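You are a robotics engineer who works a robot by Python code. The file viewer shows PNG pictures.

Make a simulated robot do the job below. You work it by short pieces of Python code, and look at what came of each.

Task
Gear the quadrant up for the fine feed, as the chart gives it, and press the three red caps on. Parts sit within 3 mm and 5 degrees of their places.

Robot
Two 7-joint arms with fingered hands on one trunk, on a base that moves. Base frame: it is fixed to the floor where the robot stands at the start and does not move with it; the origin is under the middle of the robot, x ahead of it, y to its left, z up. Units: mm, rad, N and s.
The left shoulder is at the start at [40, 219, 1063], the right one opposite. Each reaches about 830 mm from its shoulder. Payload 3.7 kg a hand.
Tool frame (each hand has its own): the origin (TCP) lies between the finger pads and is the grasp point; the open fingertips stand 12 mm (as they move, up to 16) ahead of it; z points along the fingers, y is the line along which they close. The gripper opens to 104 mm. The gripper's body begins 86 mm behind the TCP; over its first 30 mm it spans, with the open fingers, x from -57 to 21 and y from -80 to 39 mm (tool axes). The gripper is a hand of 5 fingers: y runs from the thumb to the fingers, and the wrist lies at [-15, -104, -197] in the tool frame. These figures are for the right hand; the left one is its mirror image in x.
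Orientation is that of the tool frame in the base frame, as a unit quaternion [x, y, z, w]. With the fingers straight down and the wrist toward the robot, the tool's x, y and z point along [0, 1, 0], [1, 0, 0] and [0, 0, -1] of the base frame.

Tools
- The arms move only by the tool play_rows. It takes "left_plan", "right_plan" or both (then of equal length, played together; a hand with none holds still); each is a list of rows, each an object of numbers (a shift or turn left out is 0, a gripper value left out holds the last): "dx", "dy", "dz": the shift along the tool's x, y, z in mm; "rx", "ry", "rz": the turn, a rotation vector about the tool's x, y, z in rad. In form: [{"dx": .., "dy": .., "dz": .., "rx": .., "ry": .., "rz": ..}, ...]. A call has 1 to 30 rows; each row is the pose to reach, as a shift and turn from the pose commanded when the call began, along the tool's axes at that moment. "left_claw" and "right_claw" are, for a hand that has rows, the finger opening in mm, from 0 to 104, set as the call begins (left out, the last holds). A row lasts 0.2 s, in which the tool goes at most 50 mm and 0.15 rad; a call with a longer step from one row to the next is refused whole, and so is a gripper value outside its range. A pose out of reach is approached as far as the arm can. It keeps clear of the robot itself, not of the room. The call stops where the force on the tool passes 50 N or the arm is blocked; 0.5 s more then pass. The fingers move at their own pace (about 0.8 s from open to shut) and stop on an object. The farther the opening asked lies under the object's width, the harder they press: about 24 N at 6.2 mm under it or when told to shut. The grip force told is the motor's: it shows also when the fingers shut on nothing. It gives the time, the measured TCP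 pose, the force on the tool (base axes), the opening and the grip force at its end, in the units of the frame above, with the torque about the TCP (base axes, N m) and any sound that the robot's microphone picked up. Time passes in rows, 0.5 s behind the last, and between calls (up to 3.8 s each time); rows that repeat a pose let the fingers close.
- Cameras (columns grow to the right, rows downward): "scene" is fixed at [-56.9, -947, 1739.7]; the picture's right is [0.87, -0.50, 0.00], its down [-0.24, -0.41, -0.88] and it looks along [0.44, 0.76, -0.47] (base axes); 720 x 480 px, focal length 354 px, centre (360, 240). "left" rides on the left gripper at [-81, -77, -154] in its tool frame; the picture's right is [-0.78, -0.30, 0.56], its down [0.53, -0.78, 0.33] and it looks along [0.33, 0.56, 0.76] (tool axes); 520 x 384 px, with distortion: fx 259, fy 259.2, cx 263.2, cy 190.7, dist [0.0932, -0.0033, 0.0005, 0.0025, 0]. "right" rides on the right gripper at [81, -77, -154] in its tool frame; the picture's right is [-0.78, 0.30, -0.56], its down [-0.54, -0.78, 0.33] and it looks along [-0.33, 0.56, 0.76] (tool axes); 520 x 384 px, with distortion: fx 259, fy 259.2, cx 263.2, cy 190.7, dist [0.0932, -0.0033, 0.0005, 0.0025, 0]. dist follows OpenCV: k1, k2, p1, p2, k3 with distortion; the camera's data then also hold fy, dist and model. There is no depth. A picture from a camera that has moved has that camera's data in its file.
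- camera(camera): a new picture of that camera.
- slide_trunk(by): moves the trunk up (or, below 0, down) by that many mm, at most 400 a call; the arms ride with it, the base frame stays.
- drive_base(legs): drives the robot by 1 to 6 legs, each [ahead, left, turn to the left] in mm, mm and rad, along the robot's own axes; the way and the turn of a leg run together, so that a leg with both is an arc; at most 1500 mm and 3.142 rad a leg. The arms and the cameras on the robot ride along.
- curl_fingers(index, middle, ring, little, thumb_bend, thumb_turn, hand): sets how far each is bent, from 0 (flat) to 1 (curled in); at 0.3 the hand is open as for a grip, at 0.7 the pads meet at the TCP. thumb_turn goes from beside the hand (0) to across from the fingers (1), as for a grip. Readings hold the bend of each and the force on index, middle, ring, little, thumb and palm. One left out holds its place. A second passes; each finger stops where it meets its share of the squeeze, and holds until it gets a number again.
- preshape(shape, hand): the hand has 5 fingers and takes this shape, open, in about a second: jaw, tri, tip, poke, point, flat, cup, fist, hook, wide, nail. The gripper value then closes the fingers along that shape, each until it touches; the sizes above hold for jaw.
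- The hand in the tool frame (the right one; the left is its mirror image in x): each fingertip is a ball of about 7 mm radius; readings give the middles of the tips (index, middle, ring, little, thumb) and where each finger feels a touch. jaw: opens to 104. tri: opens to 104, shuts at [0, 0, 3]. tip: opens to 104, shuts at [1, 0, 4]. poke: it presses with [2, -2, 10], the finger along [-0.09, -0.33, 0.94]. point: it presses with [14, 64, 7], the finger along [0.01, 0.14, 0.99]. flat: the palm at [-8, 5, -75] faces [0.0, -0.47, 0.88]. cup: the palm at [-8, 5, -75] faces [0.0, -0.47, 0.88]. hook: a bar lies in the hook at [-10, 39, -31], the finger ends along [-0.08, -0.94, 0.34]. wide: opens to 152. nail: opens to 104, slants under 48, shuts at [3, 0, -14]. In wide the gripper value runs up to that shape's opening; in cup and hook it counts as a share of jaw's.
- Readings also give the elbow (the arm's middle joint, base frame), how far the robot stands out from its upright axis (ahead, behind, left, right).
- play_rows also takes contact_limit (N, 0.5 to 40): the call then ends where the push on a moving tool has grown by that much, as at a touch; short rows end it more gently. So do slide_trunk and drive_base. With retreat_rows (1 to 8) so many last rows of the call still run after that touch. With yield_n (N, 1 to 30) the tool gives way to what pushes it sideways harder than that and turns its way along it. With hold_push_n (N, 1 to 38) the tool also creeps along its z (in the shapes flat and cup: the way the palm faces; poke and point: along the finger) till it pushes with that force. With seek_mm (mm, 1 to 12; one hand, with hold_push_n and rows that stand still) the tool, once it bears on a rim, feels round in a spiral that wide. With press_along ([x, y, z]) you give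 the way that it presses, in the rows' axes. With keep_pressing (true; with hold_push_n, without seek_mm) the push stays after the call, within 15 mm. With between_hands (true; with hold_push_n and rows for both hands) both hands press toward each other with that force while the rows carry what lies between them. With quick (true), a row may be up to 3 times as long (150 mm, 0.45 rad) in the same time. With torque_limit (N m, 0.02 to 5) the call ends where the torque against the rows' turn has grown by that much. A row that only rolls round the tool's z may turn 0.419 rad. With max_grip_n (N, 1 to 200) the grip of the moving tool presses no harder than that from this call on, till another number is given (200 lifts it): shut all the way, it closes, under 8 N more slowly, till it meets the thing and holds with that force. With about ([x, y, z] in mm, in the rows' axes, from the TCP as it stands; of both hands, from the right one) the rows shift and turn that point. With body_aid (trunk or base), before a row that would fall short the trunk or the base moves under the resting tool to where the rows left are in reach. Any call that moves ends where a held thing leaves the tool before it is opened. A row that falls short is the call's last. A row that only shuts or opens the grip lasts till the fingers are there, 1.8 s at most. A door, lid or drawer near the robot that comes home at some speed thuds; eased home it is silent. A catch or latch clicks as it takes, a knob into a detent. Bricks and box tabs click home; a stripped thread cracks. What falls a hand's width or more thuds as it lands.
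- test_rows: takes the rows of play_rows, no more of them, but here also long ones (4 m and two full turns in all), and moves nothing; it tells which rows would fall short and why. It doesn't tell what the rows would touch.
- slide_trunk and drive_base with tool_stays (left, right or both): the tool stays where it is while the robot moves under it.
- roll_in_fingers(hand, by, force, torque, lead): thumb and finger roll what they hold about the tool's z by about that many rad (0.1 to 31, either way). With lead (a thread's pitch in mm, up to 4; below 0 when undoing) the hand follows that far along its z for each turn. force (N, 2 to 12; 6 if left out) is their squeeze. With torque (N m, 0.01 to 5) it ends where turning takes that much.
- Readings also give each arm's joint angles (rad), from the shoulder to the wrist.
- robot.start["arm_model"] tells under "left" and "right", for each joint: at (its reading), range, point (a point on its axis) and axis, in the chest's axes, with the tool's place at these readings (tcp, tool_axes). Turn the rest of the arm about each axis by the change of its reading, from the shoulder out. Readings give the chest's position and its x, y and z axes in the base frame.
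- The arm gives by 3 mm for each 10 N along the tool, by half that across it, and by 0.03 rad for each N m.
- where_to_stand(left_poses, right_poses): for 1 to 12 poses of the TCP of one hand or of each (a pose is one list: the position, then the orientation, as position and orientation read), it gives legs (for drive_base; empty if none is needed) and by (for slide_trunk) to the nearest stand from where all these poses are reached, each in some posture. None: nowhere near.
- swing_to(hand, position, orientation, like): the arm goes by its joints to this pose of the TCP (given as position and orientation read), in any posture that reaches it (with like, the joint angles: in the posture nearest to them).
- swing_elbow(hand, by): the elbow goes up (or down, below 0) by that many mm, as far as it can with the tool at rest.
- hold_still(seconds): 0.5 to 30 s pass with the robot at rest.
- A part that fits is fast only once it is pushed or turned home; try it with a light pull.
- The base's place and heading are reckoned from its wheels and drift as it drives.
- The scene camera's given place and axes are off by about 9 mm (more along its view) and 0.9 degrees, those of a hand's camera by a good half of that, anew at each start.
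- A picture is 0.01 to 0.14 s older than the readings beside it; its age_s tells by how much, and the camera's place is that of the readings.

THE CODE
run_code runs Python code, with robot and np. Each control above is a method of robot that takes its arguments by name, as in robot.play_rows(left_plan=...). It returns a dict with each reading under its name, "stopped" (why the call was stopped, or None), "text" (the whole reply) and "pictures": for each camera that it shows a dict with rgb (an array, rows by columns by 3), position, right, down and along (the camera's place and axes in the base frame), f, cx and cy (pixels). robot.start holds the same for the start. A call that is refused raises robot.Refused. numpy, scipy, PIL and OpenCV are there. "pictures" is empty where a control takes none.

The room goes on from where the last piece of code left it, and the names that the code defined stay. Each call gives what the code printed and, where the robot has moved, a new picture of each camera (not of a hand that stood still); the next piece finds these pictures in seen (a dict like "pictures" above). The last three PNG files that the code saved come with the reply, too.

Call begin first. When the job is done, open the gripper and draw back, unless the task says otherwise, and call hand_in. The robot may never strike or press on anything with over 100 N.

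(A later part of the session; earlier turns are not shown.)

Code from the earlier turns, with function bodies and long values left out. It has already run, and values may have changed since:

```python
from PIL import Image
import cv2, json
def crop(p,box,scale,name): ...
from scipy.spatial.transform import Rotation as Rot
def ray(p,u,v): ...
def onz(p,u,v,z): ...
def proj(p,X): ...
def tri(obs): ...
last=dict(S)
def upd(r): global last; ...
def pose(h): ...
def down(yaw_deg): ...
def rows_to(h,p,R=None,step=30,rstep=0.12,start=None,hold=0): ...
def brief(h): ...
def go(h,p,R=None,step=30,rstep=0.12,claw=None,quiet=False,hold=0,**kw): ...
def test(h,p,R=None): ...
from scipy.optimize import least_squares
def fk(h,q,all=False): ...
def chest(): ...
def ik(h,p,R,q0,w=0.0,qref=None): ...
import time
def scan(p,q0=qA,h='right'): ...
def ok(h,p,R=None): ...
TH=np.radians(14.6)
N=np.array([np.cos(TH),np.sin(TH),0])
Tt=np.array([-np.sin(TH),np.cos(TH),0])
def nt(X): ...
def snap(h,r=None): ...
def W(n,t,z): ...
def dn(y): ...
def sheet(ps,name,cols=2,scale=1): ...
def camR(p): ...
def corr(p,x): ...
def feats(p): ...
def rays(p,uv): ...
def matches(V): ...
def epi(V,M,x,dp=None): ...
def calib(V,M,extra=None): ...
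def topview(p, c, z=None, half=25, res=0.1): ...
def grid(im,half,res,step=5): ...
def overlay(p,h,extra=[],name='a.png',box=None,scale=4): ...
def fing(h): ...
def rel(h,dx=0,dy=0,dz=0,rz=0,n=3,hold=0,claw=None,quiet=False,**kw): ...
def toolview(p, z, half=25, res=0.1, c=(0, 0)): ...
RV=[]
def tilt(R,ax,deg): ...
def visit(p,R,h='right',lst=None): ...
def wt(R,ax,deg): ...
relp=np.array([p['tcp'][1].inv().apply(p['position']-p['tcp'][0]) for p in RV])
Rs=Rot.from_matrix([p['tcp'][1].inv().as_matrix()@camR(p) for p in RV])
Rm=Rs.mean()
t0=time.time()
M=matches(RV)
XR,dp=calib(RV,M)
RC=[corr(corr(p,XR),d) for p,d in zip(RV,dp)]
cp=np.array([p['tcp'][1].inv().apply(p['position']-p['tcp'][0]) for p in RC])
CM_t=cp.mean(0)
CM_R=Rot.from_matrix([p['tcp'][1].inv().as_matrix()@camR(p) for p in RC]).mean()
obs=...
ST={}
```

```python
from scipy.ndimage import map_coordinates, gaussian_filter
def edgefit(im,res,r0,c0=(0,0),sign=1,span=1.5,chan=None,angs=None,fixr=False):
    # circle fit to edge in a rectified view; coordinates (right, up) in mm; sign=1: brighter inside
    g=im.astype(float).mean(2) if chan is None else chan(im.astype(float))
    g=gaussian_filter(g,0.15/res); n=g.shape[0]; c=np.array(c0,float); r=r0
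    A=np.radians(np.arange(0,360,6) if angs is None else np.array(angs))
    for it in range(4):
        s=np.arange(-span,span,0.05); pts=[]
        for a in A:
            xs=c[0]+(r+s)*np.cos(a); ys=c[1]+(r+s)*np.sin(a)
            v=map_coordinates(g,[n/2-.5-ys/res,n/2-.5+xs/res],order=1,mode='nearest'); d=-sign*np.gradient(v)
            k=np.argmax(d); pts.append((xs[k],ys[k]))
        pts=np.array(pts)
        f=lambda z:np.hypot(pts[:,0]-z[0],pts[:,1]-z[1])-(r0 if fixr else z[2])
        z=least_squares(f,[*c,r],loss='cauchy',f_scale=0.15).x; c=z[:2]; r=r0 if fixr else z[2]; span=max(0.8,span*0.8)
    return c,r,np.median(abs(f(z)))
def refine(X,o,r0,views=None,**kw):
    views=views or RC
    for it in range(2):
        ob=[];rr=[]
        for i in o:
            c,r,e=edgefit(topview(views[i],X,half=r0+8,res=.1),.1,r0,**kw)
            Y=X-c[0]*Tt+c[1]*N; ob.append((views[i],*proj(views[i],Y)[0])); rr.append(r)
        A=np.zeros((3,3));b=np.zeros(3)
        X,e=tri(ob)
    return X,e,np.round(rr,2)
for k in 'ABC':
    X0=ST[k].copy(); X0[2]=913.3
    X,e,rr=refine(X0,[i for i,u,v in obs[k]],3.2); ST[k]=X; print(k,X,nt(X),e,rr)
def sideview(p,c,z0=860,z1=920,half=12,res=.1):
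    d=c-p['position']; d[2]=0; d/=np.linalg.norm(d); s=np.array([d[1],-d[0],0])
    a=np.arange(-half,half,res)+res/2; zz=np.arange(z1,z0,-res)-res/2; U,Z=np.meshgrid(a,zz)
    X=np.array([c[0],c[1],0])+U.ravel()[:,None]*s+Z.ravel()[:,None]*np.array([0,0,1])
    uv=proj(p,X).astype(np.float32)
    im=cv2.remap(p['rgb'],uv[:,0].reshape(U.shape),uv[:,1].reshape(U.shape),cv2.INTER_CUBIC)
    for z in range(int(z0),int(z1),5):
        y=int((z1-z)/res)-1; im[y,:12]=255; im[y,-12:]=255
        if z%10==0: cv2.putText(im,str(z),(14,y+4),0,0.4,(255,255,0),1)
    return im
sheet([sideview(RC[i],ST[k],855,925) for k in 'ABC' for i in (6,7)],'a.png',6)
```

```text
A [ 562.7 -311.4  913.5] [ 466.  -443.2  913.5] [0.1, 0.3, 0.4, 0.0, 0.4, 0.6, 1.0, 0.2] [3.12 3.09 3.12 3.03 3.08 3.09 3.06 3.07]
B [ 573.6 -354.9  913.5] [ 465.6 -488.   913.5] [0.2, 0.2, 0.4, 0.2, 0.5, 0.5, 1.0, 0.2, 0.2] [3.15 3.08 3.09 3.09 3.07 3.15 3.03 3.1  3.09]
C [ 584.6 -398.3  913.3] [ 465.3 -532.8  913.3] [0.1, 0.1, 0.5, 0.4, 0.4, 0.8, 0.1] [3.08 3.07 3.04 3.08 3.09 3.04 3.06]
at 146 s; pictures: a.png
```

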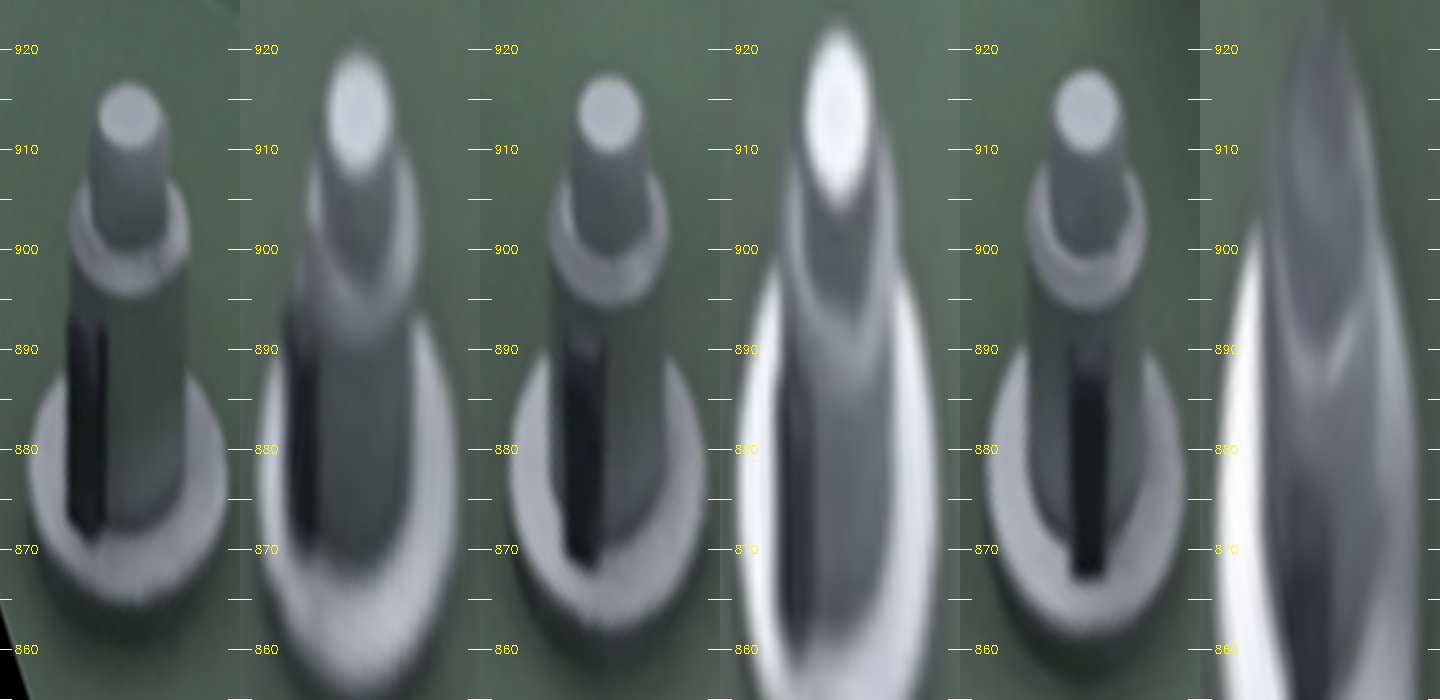

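```python
FL={}
for k in 'ABC':
    X0=ST[k].copy(); X0[2]=877.5
    X,e,rr=refine(X0,[i for i,u,v in obs[k] if i not in(7,)],10); FL[k]=X; print(k,nt(X),e,rr)
sheet([grid(topview(RC[i],FL[k],half=12,res=.06),12,.06) for k in 'ABC' for i in (1,2,6,0)],'a.png',4)
G={}
go_={20:[(9,69.5,143),(6,101,31),(7,160,118),(3,174,17),(4,277,126)],24:[(9,151,195),(6,140,86),(7,198.5,141),(3,202,66),(0,131,55)],
 36:[(10,79,129),(11,195,80),(1,250,148),(2,201,91),(8,243,162),(0,233,183)],40:[(10,182,214.5),(11,245,154),(2,269,103),(0,278,231)]}
for k,o in go_.items():
    X,e=tri([(RC[i],u,v) for i,u,v in o]); print(k,nt(X),e)
    X,e,rr=refine(X,[i for i,u,v in o],6,sign=-1); G[k]=X; print(k,nt(X),e,rr)
sheet([grid(topview(RC[i],G[k],half=35,res=.1),35,.1) for k,i in ((20,9),(24,9),(36,10),(40,10))],'b.png',2)
```

```text
A [ 466.2 -443.1  878.5] [0.1, 0.2, 0.4, 0.2, 0.3, 0.4, 0.9] [9.83 9.69 9.72 9.85 9.73 9.72 9.83]
B [ 465.7 -488.   878.5] [0.1, 0.2, 0.3, 0.1, 0.4, 0.3, 0.8, 0.1] [9.71 9.78 9.71 9.65 9.7  9.76 9.76 9.67]
C [ 465.3 -532.8  878.4] [0.1, 0.1, 0.5, 0.4, 0.3, 0.7, 0.2] [9.88 9.75 9.76 9.72 9.72 9.74 9.85]
20 [ 619.  -277.3  862.3] [1.1, 1.8, 1.6, 0.7, 1.9]
20 [ 618.1 -279.3  866.6] [0.3, 0.5, 0.4, 0.3, 0.5] [6.04 5.96 5.75 5.67 5.54]
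24 [ 625.9 -346.7  863.8] [0.8, 1.4, 1.0, 0.7, 0.2]
24 [ 626.3 -347.2  866.5] [0.1, 0.4, 0.5, 0.1, 0.3] [5.93 5.51 5.62 5.85 5.72]
36 [ 622.5 -579.   862.9] [0.4, 0.5, 0.6, 1.8, 2.5, 0.6]
36 [ 621.6 -579.5  865.9] [0.1, 0.1, 0.3, 0.3, 0.1, 0.3] [5.98 5.88 5.75 5.6  5.85 5.56]
40 [ 629.4 -687.2  864.6] [0.7, 0.0, 0.5, 0.2]
40 [ 628.8 -687.   865.4] [0.1, 0.5, 0.2, 0.6] [5.92 5.79 5.85 5.76]
at 146 s; pictures: a.png, b.png
```

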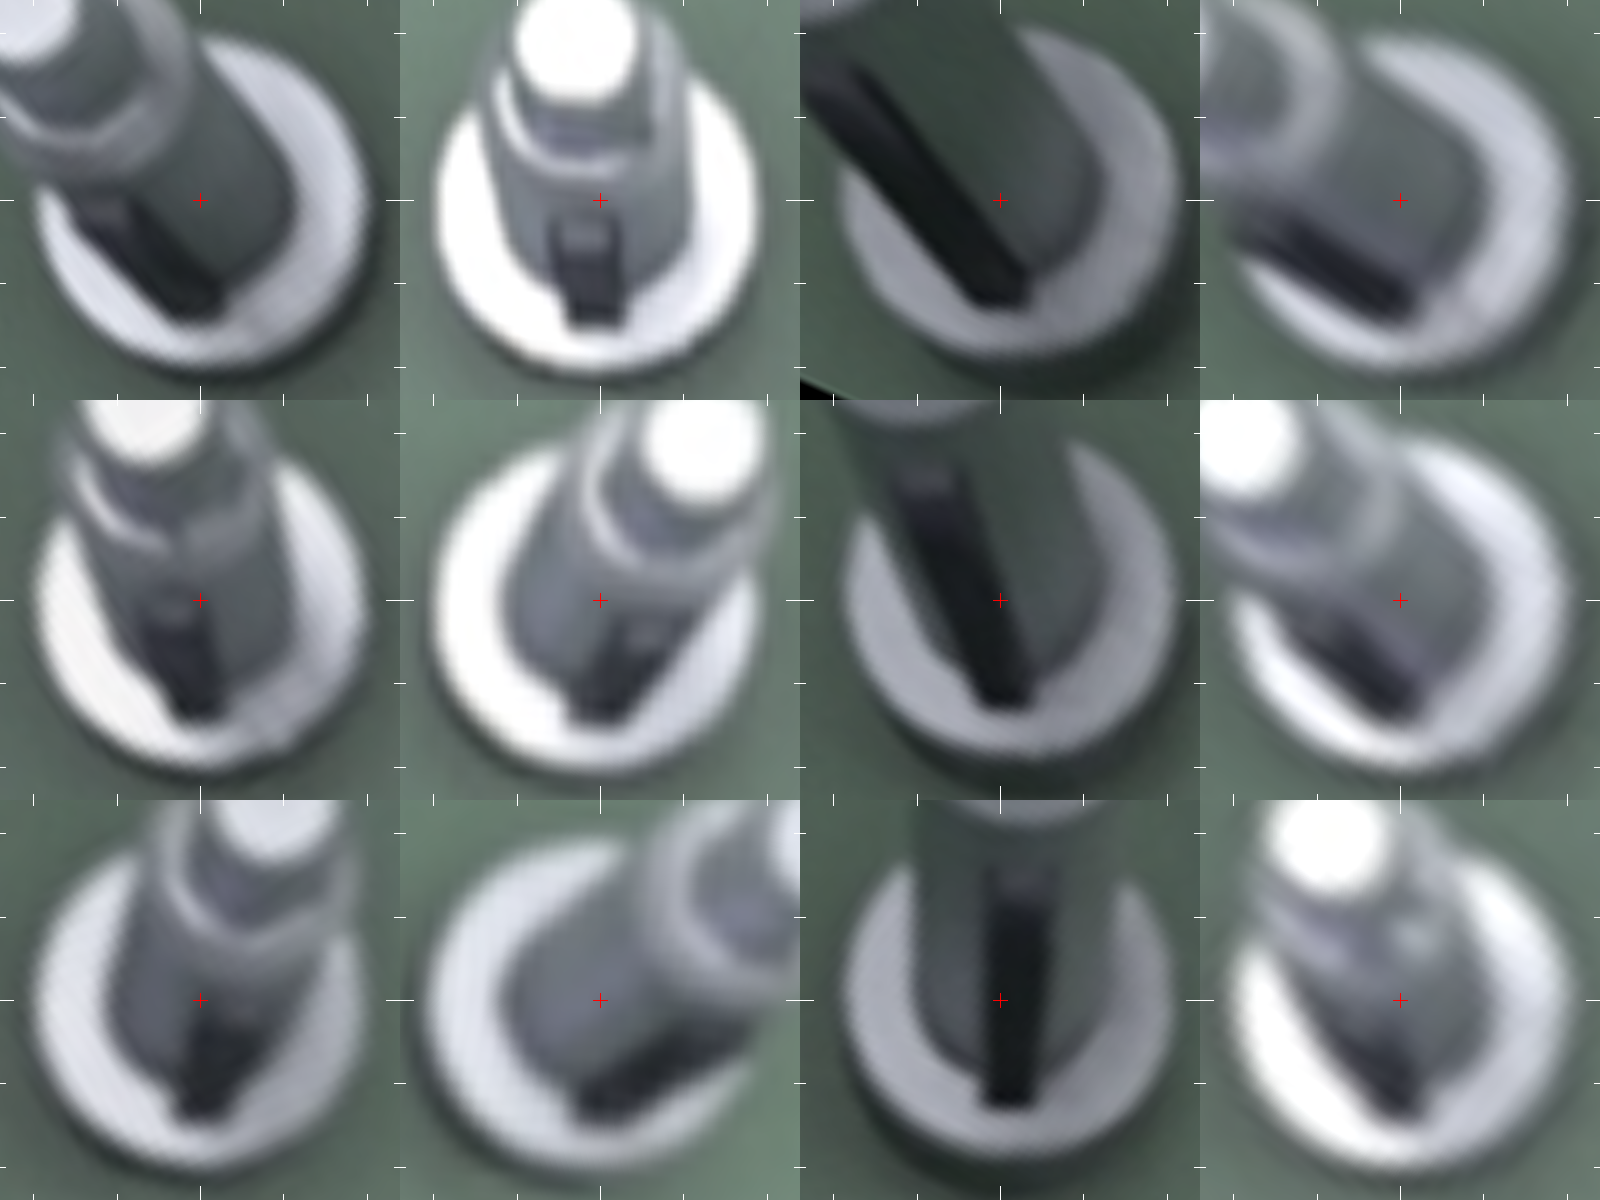

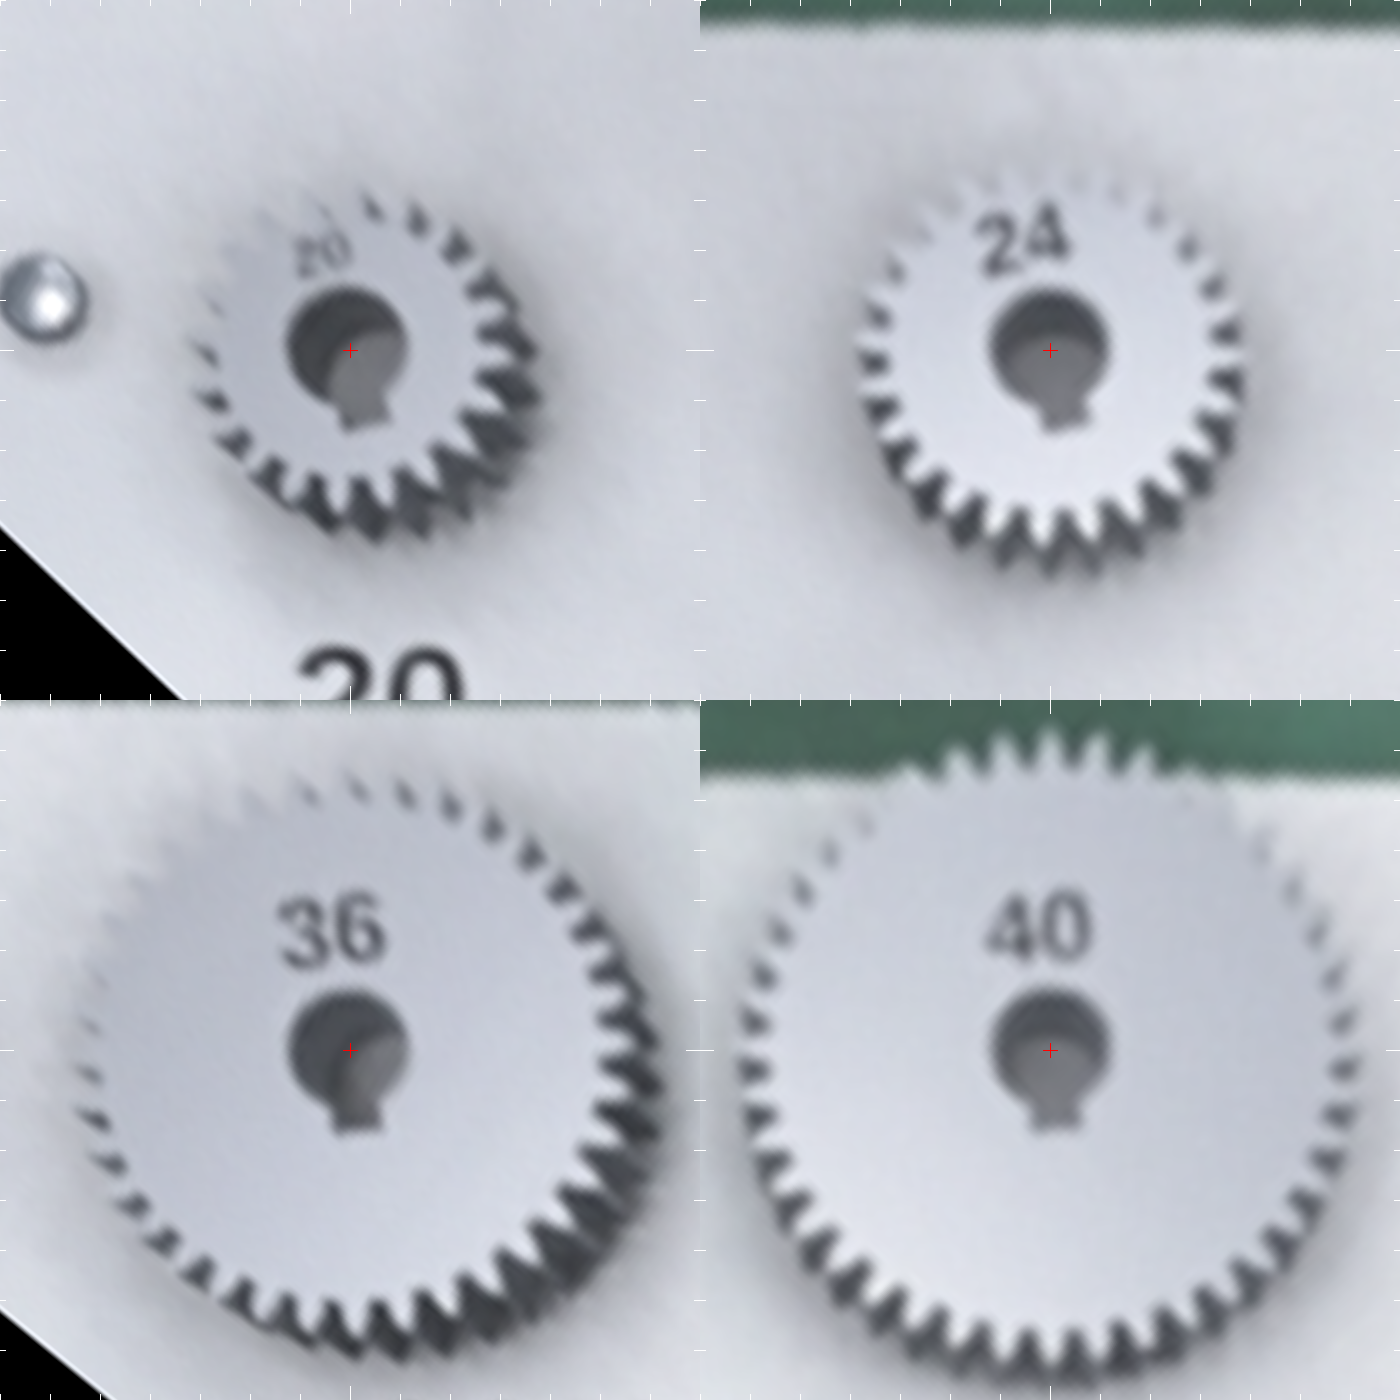

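```python
def toolcam(p):
    q=dict(p); q['position']=CM_t.copy(); q['right'],q['down'],q['along']=CM_R.as_matrix().T; q['tcp']=(np.zeros(3),Rot.identity()); return q
def look():
    p=snap('right'); q=corr(p,XR)
    # fuse camera reading and TCP reading
    t,R=p['tcp']; Rc=Rot.from_matrix([camR(q),(R*CM_R).as_matrix()]).mean()
    pos=(q['position']+t+R.apply(CM_t))/2
    q['position']=pos; q['right'],q['down'],q['along']=Rc.as_matrix().T
    Rt=Rc*CM_R.inv(); q['tcp']=(pos-Rt.apply(CM_t),Rt); q['tips']=np.array(last['right_fingertips'])
    return q
def yawof(R):
    y=R.apply([0,1,0]); return np.degrees(np.arctan2(y[1],y[0])-TH)
def tv(p,z,half=25,res=.1,c=(0,0)): return toolview(toolcam(p),z,half,res,c)
def intool(p,z,r0,c0=(0,0),**kw):
    # circle centre at tool height z, in tool x,y
    c,r,e=edgefit(tv(p,z,half=r0+10,c=c0),.1,r0,**kw)
    return np.array([c0[0]-c[0],c0[1]+c[1]]),r,e
def moveto(p,R,step=30,**kw):
    assert ok('right',p,R); return go('right',p,R,step=step,**kw)
moveto(W(600,-500,960),dn(30),quiet=True)
moveto(W(618,-279.3,940),dn(29.5),quiet=True)
moveto(W(618,-279.3,888),dn(29.5),step=12)
p=look(); t,R=p['tcp']; print(nt(t),yawof(R),R.inv().apply(G[20]-t))
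zt=t[2]-G[20][2]
print(intool(p,zt,6,sign=-1,span=3))
overlay(p,'right',[G[20]],box=(160,140,360,330))
Image.fromarray(grid(tv(p,zt),25,.1)).save('b.png')
```

```text
right pos [ 666.4 -113.4  888.5] yaw 44.1 z [ 0.  0. -1.] F [-0.2, -0.3, -0.8] T [0.02, 0.05, 0.02] gap 44.0 grip 0.0 stopped: None
[ 616.5 -278.   887.9] 29.481935706403977 [-1.93013824  0.72559154 21.25307831]
(array([-0.9883656,  0.7138926]), np.float64(5.892110898754797), np.float64(0.08450146055815377))
at 153 s; pictures: scene, right, a.png, b.png
```

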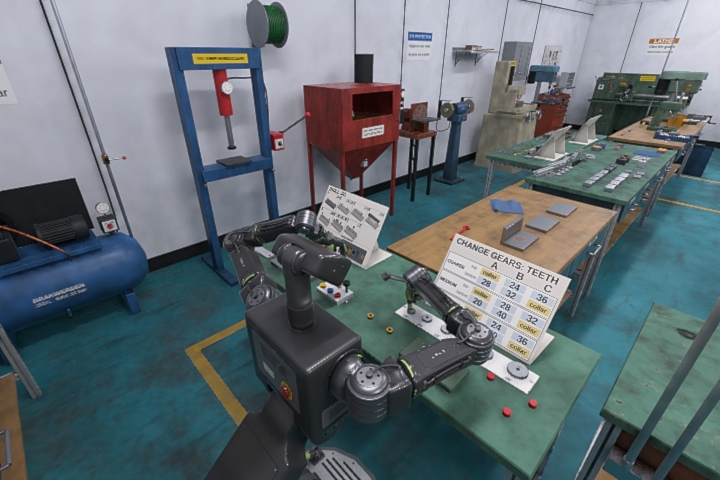

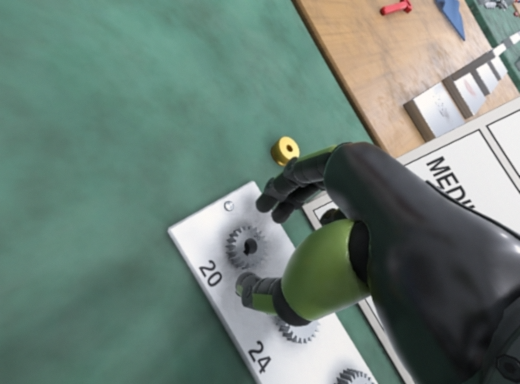

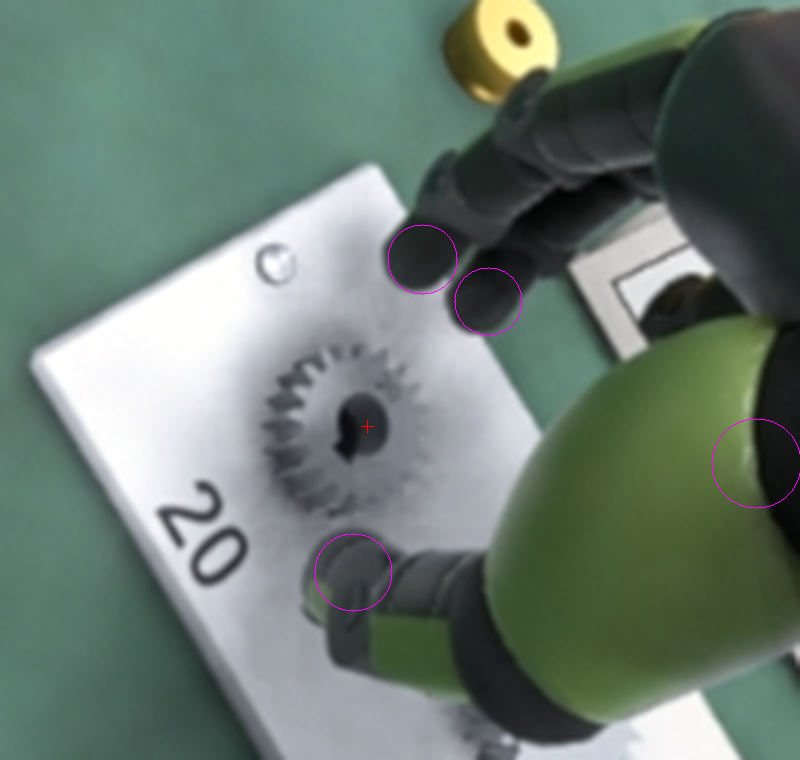

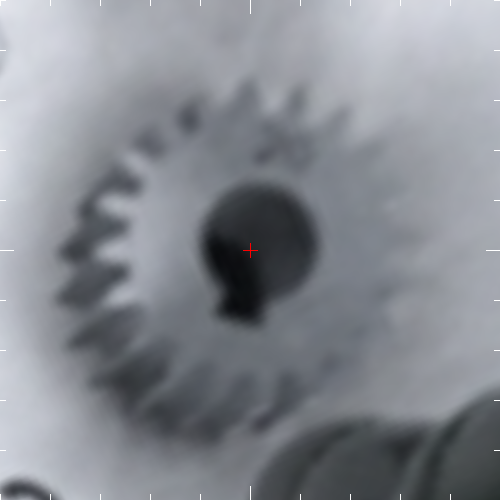

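```python
rel('right',dx=-1,dz=14,n=4,quiet=True)
r=rel('right',dz=14,n=14,contact_limit=2.0)
p=look(); t,R=p['tcp']; print(nt(t),yawof(R),R.inv().apply(G[20]-t))
zt=t[2]-G[20][2]
print(intool(p,zt,6,sign=-1,span=3))
Image.fromarray(grid(tv(p,zt,30),30,.1)).save('b.png')
```

```text
right pos [ 668.2 -113.9  868.4] yaw 44.0 z [-0.001 -0.002 -1.   ] F [0.1, -0.4, 0.9] T [-0.04, 0.03, 0.01] gap 45.2 grip 0.0 stopped: stopped in row 9 (right hand): the force on the tool changed by as much as was asked; the commanded pose now lies on the row's line, as far along as the tool got
 tips [[7.5, 28.8, 4.0], [-8.5, 30.0, 4.1]] [0.2, -30.7, 3.3] ff [0.0, 0.5, 0.1, 0.1, 0.3, 0.0] touch [None, [-12.8, 28.3, 11.8], None, None, [2.6, -34.1, 12.9]]
[ 618.  -279.1  868. ] 29.39749617645087 [-0.23550267 -0.07956164  1.39142014]
(array([ 0.20230756, -0.1345207 ]), np.float64(5.962065173891809), np.float64(0.10286132018677385))
at 156 s; pictures: scene, right, b.png
```

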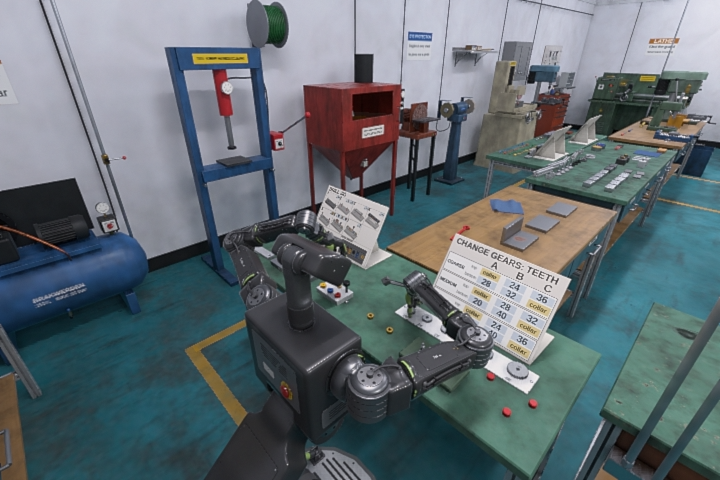

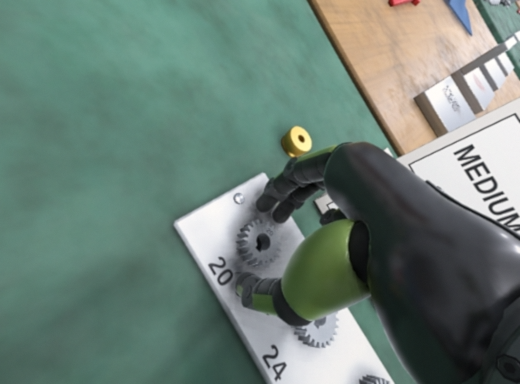

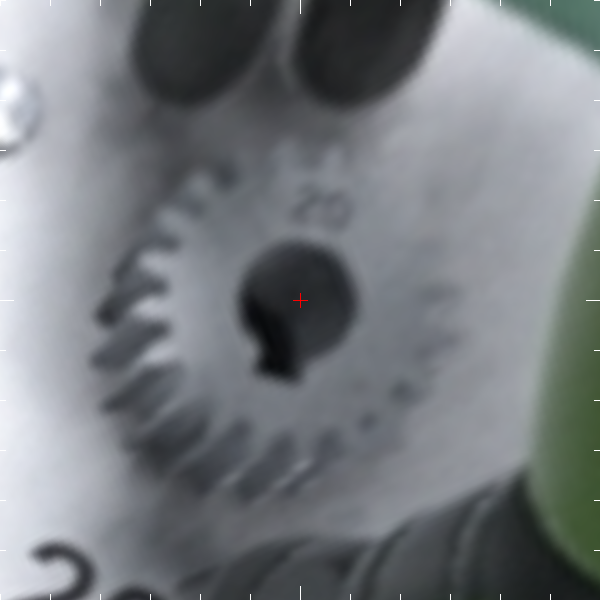

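```python
rel('right',n=3,claw=32)
rel('right',n=3,claw=26)
p0=look()
rel('right',dz=-12,n=4,hold=2)
p=look(); t,R=p['tcp']; print(nt(t),yawof(R))
print(intool(p0,1.4,6,sign=-1,span=2),intool(p,1.4,6,sign=-1,span=2))
sheet([grid(tv(q,1.4,30),30,.1) for q in (p0,p)],'a.png')
```

```text
right pos [ 668.2 -113.8  868.3] yaw 44.1 z [ 0.  0. -1.] F [0.2, 0.5, 0.5] T [0.0, -0.02, 0.02] gap 29.0 grip 2.8 stopped: None
 tips [[9.7, 21.0, 4.2], [-9.0, 21.5, 2.4]] [1.1, -19.6, 2.2] ff [5.0, 6.8, 0.0, 0.1, 9.6, 0.1] touch [[5.6, 17.0, 4.2], [-7.0, 17.1, 2.2], None, None, [-0.2, -13.6, 2.0]]
right pos [ 668.2 -113.8  868.5] yaw 44.1 z [ 0.  0. -1.] F [0.1, -0.3, 0.4] T [0.0, -0.01, 0.0] gap 27.4 grip 6.3 stopped: None
 tips [[8.8, 19.8, 3.5], [-9.0, 20.3, 4.0]] [-0.4, -19.5, 2.7] ff [3.3, 5.3, 0.0, 0.0, 7.3, 0.0] touch [[6.0, 15.3, 3.7], [-6.9, 16.1, 4.0], None, None, [-1.3, -15.6, 3.4]]
right pos [ 668.4 -114.5  880.7] yaw 44.1 z [ 0.  0. -1.] F [0.9, 1.0, -0.4] T [-0.03, 0.0, 0.0] gap 27.3 grip 6.8 stopped: None
 tips [[8.8, 19.8, 3.5], [-9.0, 20.3, 4.0]] [0.2, -21.0, 3.1] ff [2.9, 4.8, 0.1, 0.0, 6.8, 0.0] touch [[6.0, 15.5, 3.5], [-6.9, 15.6, 3.8], None, None, [-0.7, -15.6, 2.7]]
[ 617.9 -279.3  880.3] 29.506486774243974
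(array([-0.88943209,  0.90053328]), np.float64(5.892601221591998), np.float64(0.11645015869647857)) (array([-0.6823036 ,  0.45078063]), np.float64(5.807344367607781), np.float64(0.12692569433007694))
at 160 s; pictures: scene, right, a.png
```

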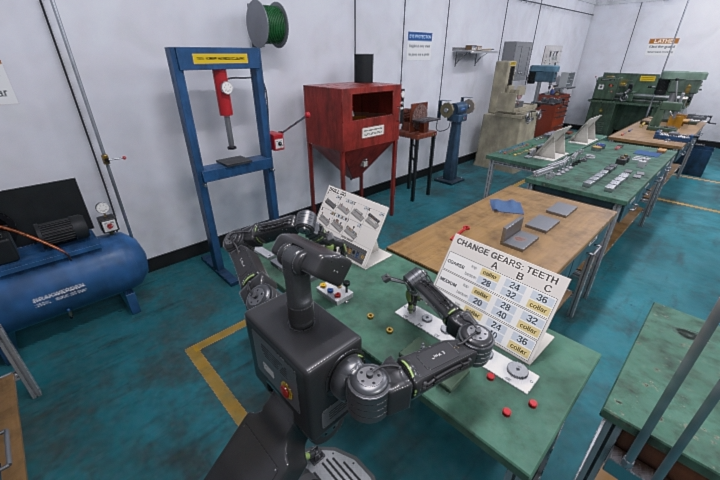

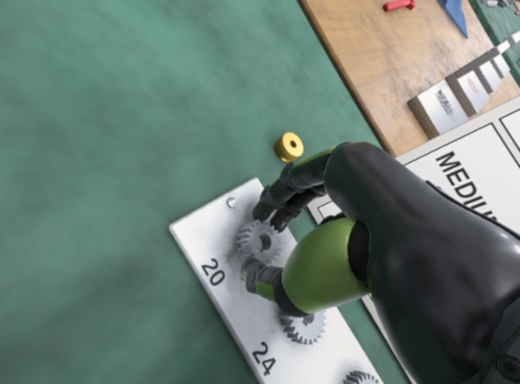

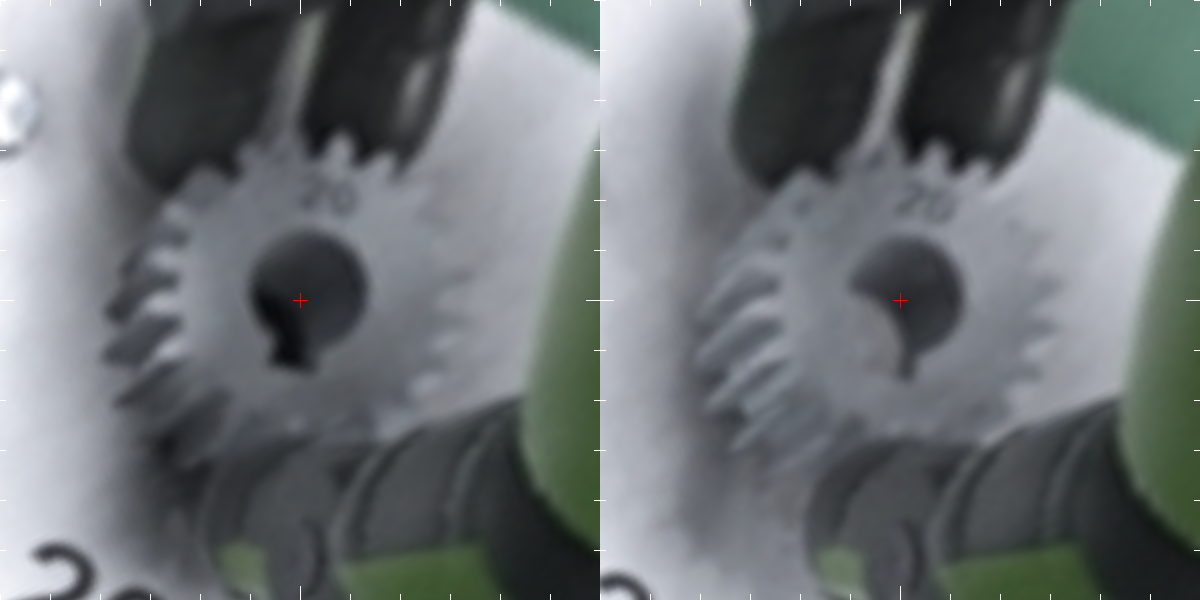

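```python
def toothphase(im,res,c,Z,a0=-30,a1=135,sign=1):
    # c in picture mm (right, up). returns picture angle (deg, ccw from right) of a tooth, modulo pitch
    g=im.astype(float).mean(2); n=g.shape[0]; rp=0.75*Z
    k=int((a1-a0)/(360/Z)); A=np.radians(a0+np.arange(0,k*360/Z,0.25)); v=0
    for r in np.arange(rp-0.7,rp+0.71,0.2):
        v=v+map_coordinates(g,[n/2-.5-(c[1]+r*np.sin(A))/res,n/2-.5+(c[0]+r*np.cos(A))/res],order=1)
    v=v-gaussian_filter(v,360/Z/0.25*0.6,mode='nearest')
    f=np.sum(sign*v*np.exp(1j*Z*A))
    return (np.degrees(np.angle(f))/Z)%(360/Z),abs(f)/len(A)/8
def keyang(ph,Z,guess):
    # keyway direction ccw from 'down' in the picture
    P=360/Z; a=ph-270+(P/2 if Z in(36,40) else 0)
    return a+P*np.round((guess-a)/P)
def drawgear(im,res,c,Z,ang,col=(255,0,0)):
    im=im.copy(); n=im.shape[0]; f=lambda x,y:(int(round((n/2-.5+(c[0]+x)/res)*8)),int(round((n/2-.5-(c[1]+y)/res)*8)))
    a=np.radians(ang); u=np.array([np.sin(a),-np.cos(a)]); w=np.array([np.cos(a),np.sin(a)])
    cv2.circle(im,f(0,0),int(6/res*8),col,1,cv2.LINE_AA,3)
    pts=[5.4*u-2.5*w,8*u-2.5*w,8*u+2.5*w,5.4*u+2.5*w]
    cv2.polylines(im,[np.array([f(*q) for q in pts])],False,col,1,cv2.LINE_AA,3)
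    if Z:
        for k in range(Z):
            b=a+(k+(0.5 if Z in(36,40) else 0))*2*np.pi/Z; d=np.array([np.sin(b),-np.cos(b)])
            cv2.line(im,f(*(d*(0.75*Z+.5))),f(*(d*(0.75*Z+1.5))),col,1,cv2.LINE_AA,3)
    else: cv2.circle(im,f(0,0),int(12/res*8),col,1,cv2.LINE_AA,3)
    return im
def inhand(p,Z,zt,guess,name='a.png',**kw):
    c,r,e=intool(p,zt,6,sign=-1,span=2); half=0.75*Z+10
    im=tv(p,zt,half); cc=np.array([-c[0],c[1]])
    ph,amp=toothphase(im,.1,cc,Z,**kw); ang=keyang(ph,Z,guess)
    print('centre',c.round(2),'r %.2f e %.2f'%(r,e),'key %.2f amp %.1f'%(ang,amp))
    sheet([im,drawgear(im,.1,cc,Z,ang)],name)
    return c,ang
moveto(W(610,-290,945),dn(29.5),step=15,quiet=True)
moveto(W(466,-443.2,945),dn(15),step=20,quiet=True)
p=look(); t,R=p['tcp']; print(nt(t),yawof(R)); fing('right')
c,ang=inhand(p,20,1.4,-15)
```

```text
[ 466.2 -442.4  944.9] 15.082493596513629
 tips [[9.5, 19.3, 4.3], [-9.2, 19.8, 4.5]] [0.2, -21.2, 2.6] ff [2.2, 5.0, 0.0, 0.0, 6.7, 0.1] touch None
centre [-0.8   0.14] r 6.00 e 0.13 key -12.93 amp 7.3
at 164 s; pictures: scene, right, a.png
```

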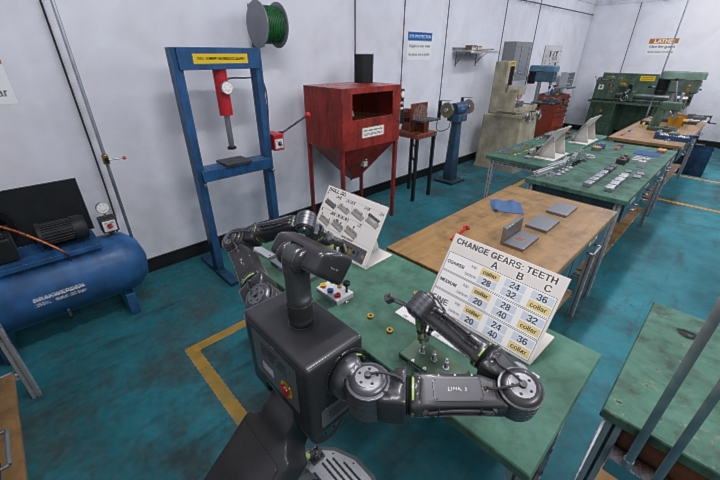

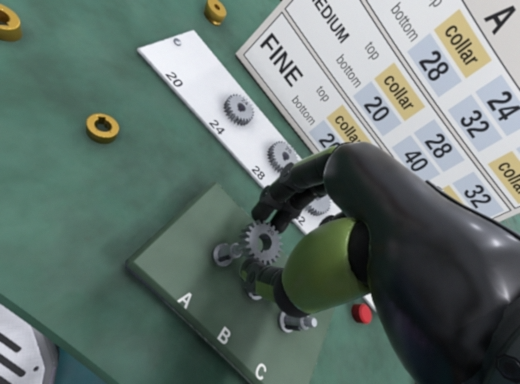

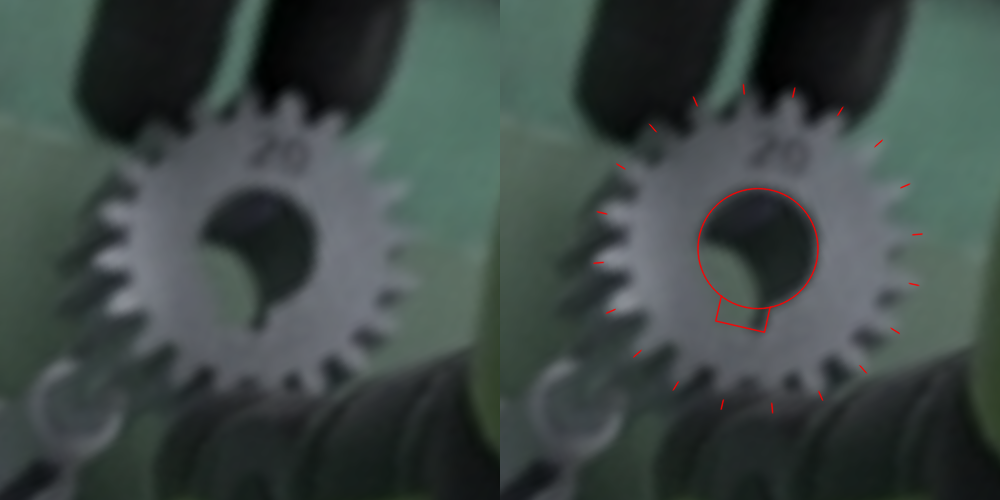

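```python
def studerr(p,which):
    out=[]
    for k,kind in which:
        X,r0=(ST[k],3.1) if kind=='top' else (FL[k],9.75)
        c,r,e=edgefit(topview(p,X,half=r0+8),.1,r0,span=2,fixr=True)
        out.append((k,kind,'dn %.2f dt %.2f e %.2f'%(c[1],-c[0],e)))
    return out
def place_err(p,k,c,ang):
    t,R=p['tcp']; g=t+R.apply([c[0],c[1],6]); d=ST[k]-g
    print('z %.1f  need dn %.2f dt %.2f  key now %.2f  tilt'%(t[2],d@N,d@Tt,yawof(R)+ang),np.degrees([R.apply([0,0,1])@N,R.apply([0,0,1])@Tt]).round(2))
    return np.array([d@N,d@Tt])
def wmove(dn_=0,dt=0,dz=0,dyaw=0,n=2,level=False,**kw):
    t,R=pose('right'); d=R.inv().apply(W(dn_,dt,dz)); rv=R.inv().apply([0,0,np.radians(dyaw)])
    if level:
        z=R.apply([0,0,1]); rv=rv+R.inv().apply(np.cross(z,[0,0,-1]))
    hold=kw.pop('hold',0); claw=kw.pop('claw',None); quiet=kw.pop('quiet',False)
    rows=[dict(zip(['dx','dy','dz','rx','ry','rz'],map(float,np.r_[d,rv]*(i+1)/n))) for i in range(n)]; rows+=[rows[-1]]*hold
    if claw is not None: kw['right_claw']=claw
    r=upd(robot.play_rows(right_plan=rows,**kw))
    if not quiet: brief('right'); fing('right')
    return r
c=np.array([-0.7,0.2]); ang=-13.6
print(studerr(p,[('A','fl'),('C','top'),('C','fl')]))
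d=place_err(p,'A',c,ang)
wmove(d[0],d[1],-14,-0.5-(yawof(R)+ang),n=4)
p=look(); d=place_err(p,'A',c,ang); print(studerr(p,[('A','fl'),('C','top'),('C','fl')]))
sheet([grid(topview(p,X,half=20),20,.1) for X in (FL['A'],ST['C'],FL['C'])],'a.png',3)
```

```text
[('A', 'fl', 'dn -0.36 dt 0.94 e 0.26'), ('C', 'top', 'dn -0.04 dt 1.47 e 0.10'), ('C', 'fl', 'dn -0.16 dt 1.47 e 0.38')]
z 944.9  need dn -0.56 dt -0.16  key now 1.48  tilt [0.06 0.01]
right pos [ 562.2 -312.1  930. ] yaw 27.6 z [ 0.  0. -1.] F [-0.4, 0.8, -0.5] T [0.02, -0.01, 0.01] gap 27.8 grip 7.1 stopped: None
 tips [[8.0, 21.1, 4.6], [-9.1, 20.1, 3.3]] [0.2, -21.2, 2.6] ff [1.8, 4.5, 0.1, 0.0, 5.6, 0.0] touch [[6.3, 16.6, 5.1], [-7.1, 15.9, 4.6], None, None, [-1.5, -15.6, 3.2]]
z 930.3  need dn 0.39 dt 0.24  key now -0.49  tilt [-0.02  0.04]
[('A', 'fl', 'dn -1.45 dt 0.67 e 0.28'), ('C', 'top', 'dn -1.09 dt 1.35 e 0.10'), ('C', 'fl', 'dn -1.23 dt 1.48 e 0.48')]
at 166 s; pictures: scene, right, a.png
```

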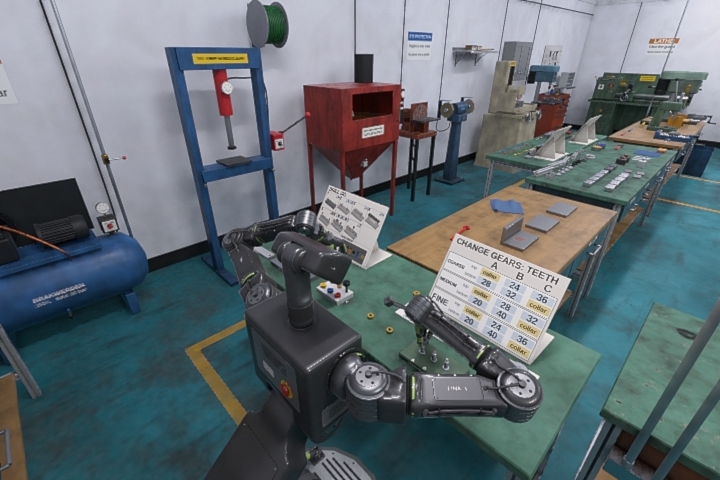

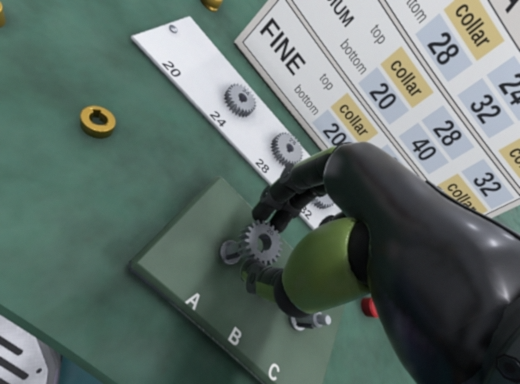

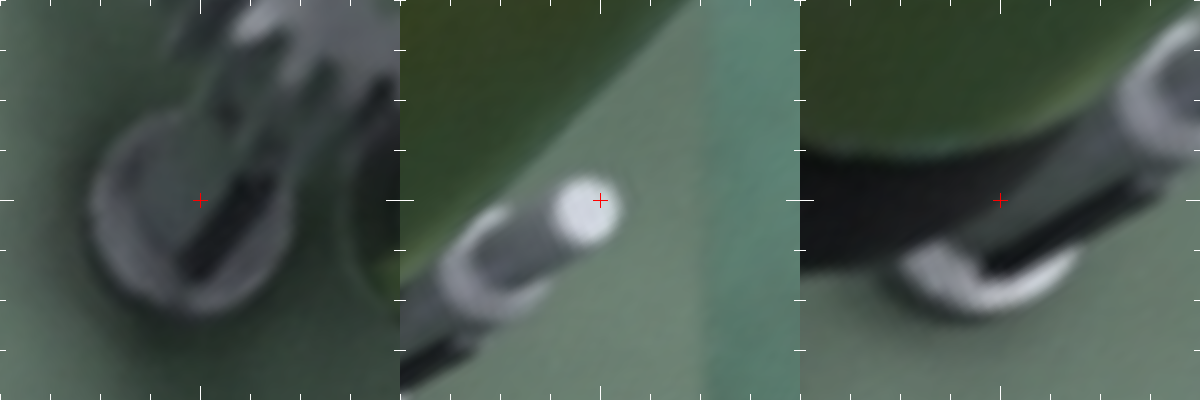

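```python
wmove(-0.2,0.3,-11,n=6,contact_limit=3)
p=look(); place_err(p,'A',c,ang)
if not last['stopped']:
    wmove(0,0,-32,n=28,contact_limit=3)
    p=look(); place_err(p,'A',c,ang)
inhand(p,20,1.4,-14)
```

```text
right pos [ 563.2 -311.1  919.5] yaw 27.7 z [-0.002  0.001 -1.   ] F [0.5, 0.4, -0.7] T [-0.01, 0.02, 0.0] gap 27.6 grip 5.6 stopped: None
 tips [[8.7, 21.4, 4.2], [-9.1, 20.1, 3.3]] [0.2, -21.2, 2.6] ff [2.2, 5.0, 0.0, 0.0, 6.5, 0.0] touch [[5.9, 15.1, 4.2], [-6.9, 15.9, 3.3], None, None, [0.0, -14.5, 3.1]]
z 918.7  need dn -0.71 dt 0.94  key now -0.47  tilt [-0.09  0.04]
right pos [ 562.  -311.   892.3] yaw 27.7 z [-0.002  0.001 -1.   ] F [-0.7, 0.9, 0.2] T [-0.02, 0.0, -0.03] gap 29.0 grip 4.4 stopped: stopped in row 26 (right hand): the force on the tool changed by as much as was asked; the commanded pose now lies on the row's line, as far along as the tool got
 tips [[8.7, 21.4, 4.2], [-9.1, 20.1, 3.3]] [0.1, -21.4, 2.6] ff [1.2, 2.7, 0.0, 0.0, 4.0, 0.1] touch [[6.7, 16.3, 3.6], [-7.9, 15.8, 4.3], None, None, [0.0, -16.4, 2.3]]
z 892.0  need dn 0.30 dt -0.08  key now -0.49  tilt [-0.04  0.04]
centre [1.41 0.64] r 7.64 e 0.43 key -17.04 amp 3.2
at 173 s; pictures: scene, right, a.png
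```

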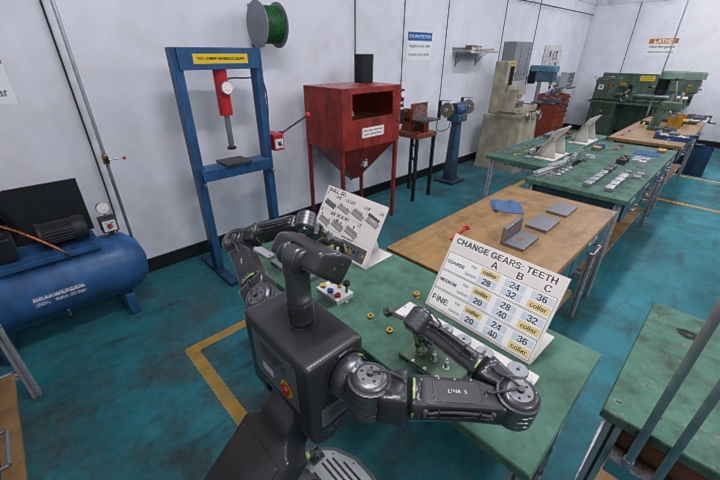

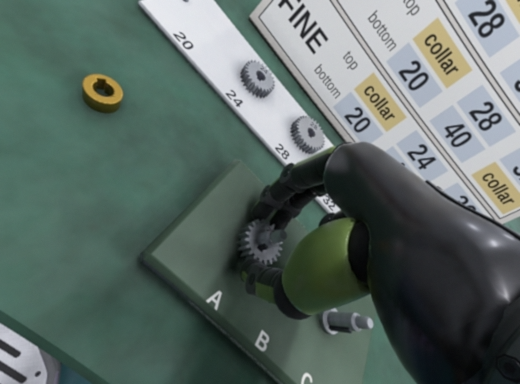

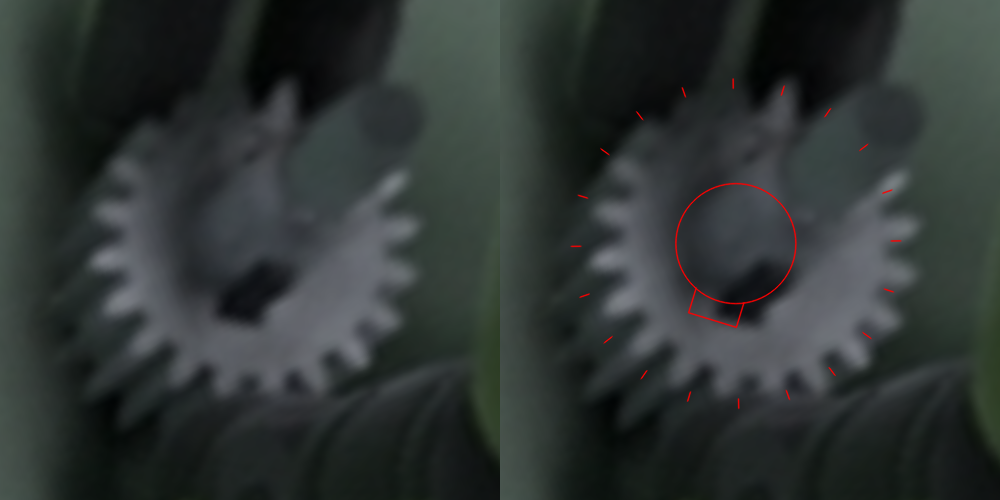

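```python
rel('right',n=3,claw=44,quiet=True)
wmove(0,0,55,n=5,quiet=True)
V=[]
for v in [(500,-530,950,25),(500,-370,940,30),(510,-270,930,30)]:
    moveto(W(*v[:3]),dn(v[3]),quiet=True); V.append(look())
def gearcheck(p,X,Z,guess=0,half=None,a0=0,a1=360,fit=True):
    half=half or 0.75*Z+8
    im=topview(p,X,half=half); return im
im=topview(V[0],[*ST['A'][:2],889.5],half=25)
CO={1:W(491,-189,861),2:W(480,-290,861)}
ims=[drawgear(im,.1,(0,0),20,-0.5)]
yel=lambda a:a[...,0]-a[...,2]+0.3*a[...,0]
for k,p in ((2,V[1]),(1,V[2])):
    ims.append(grid(topview(p,CO[k],half=25),25,.1))
sheet(ims,'a.png',3)
sheet(V,'b.png',3)
```

```text
at 181 s; pictures: scene, right, a.png, b.png
```

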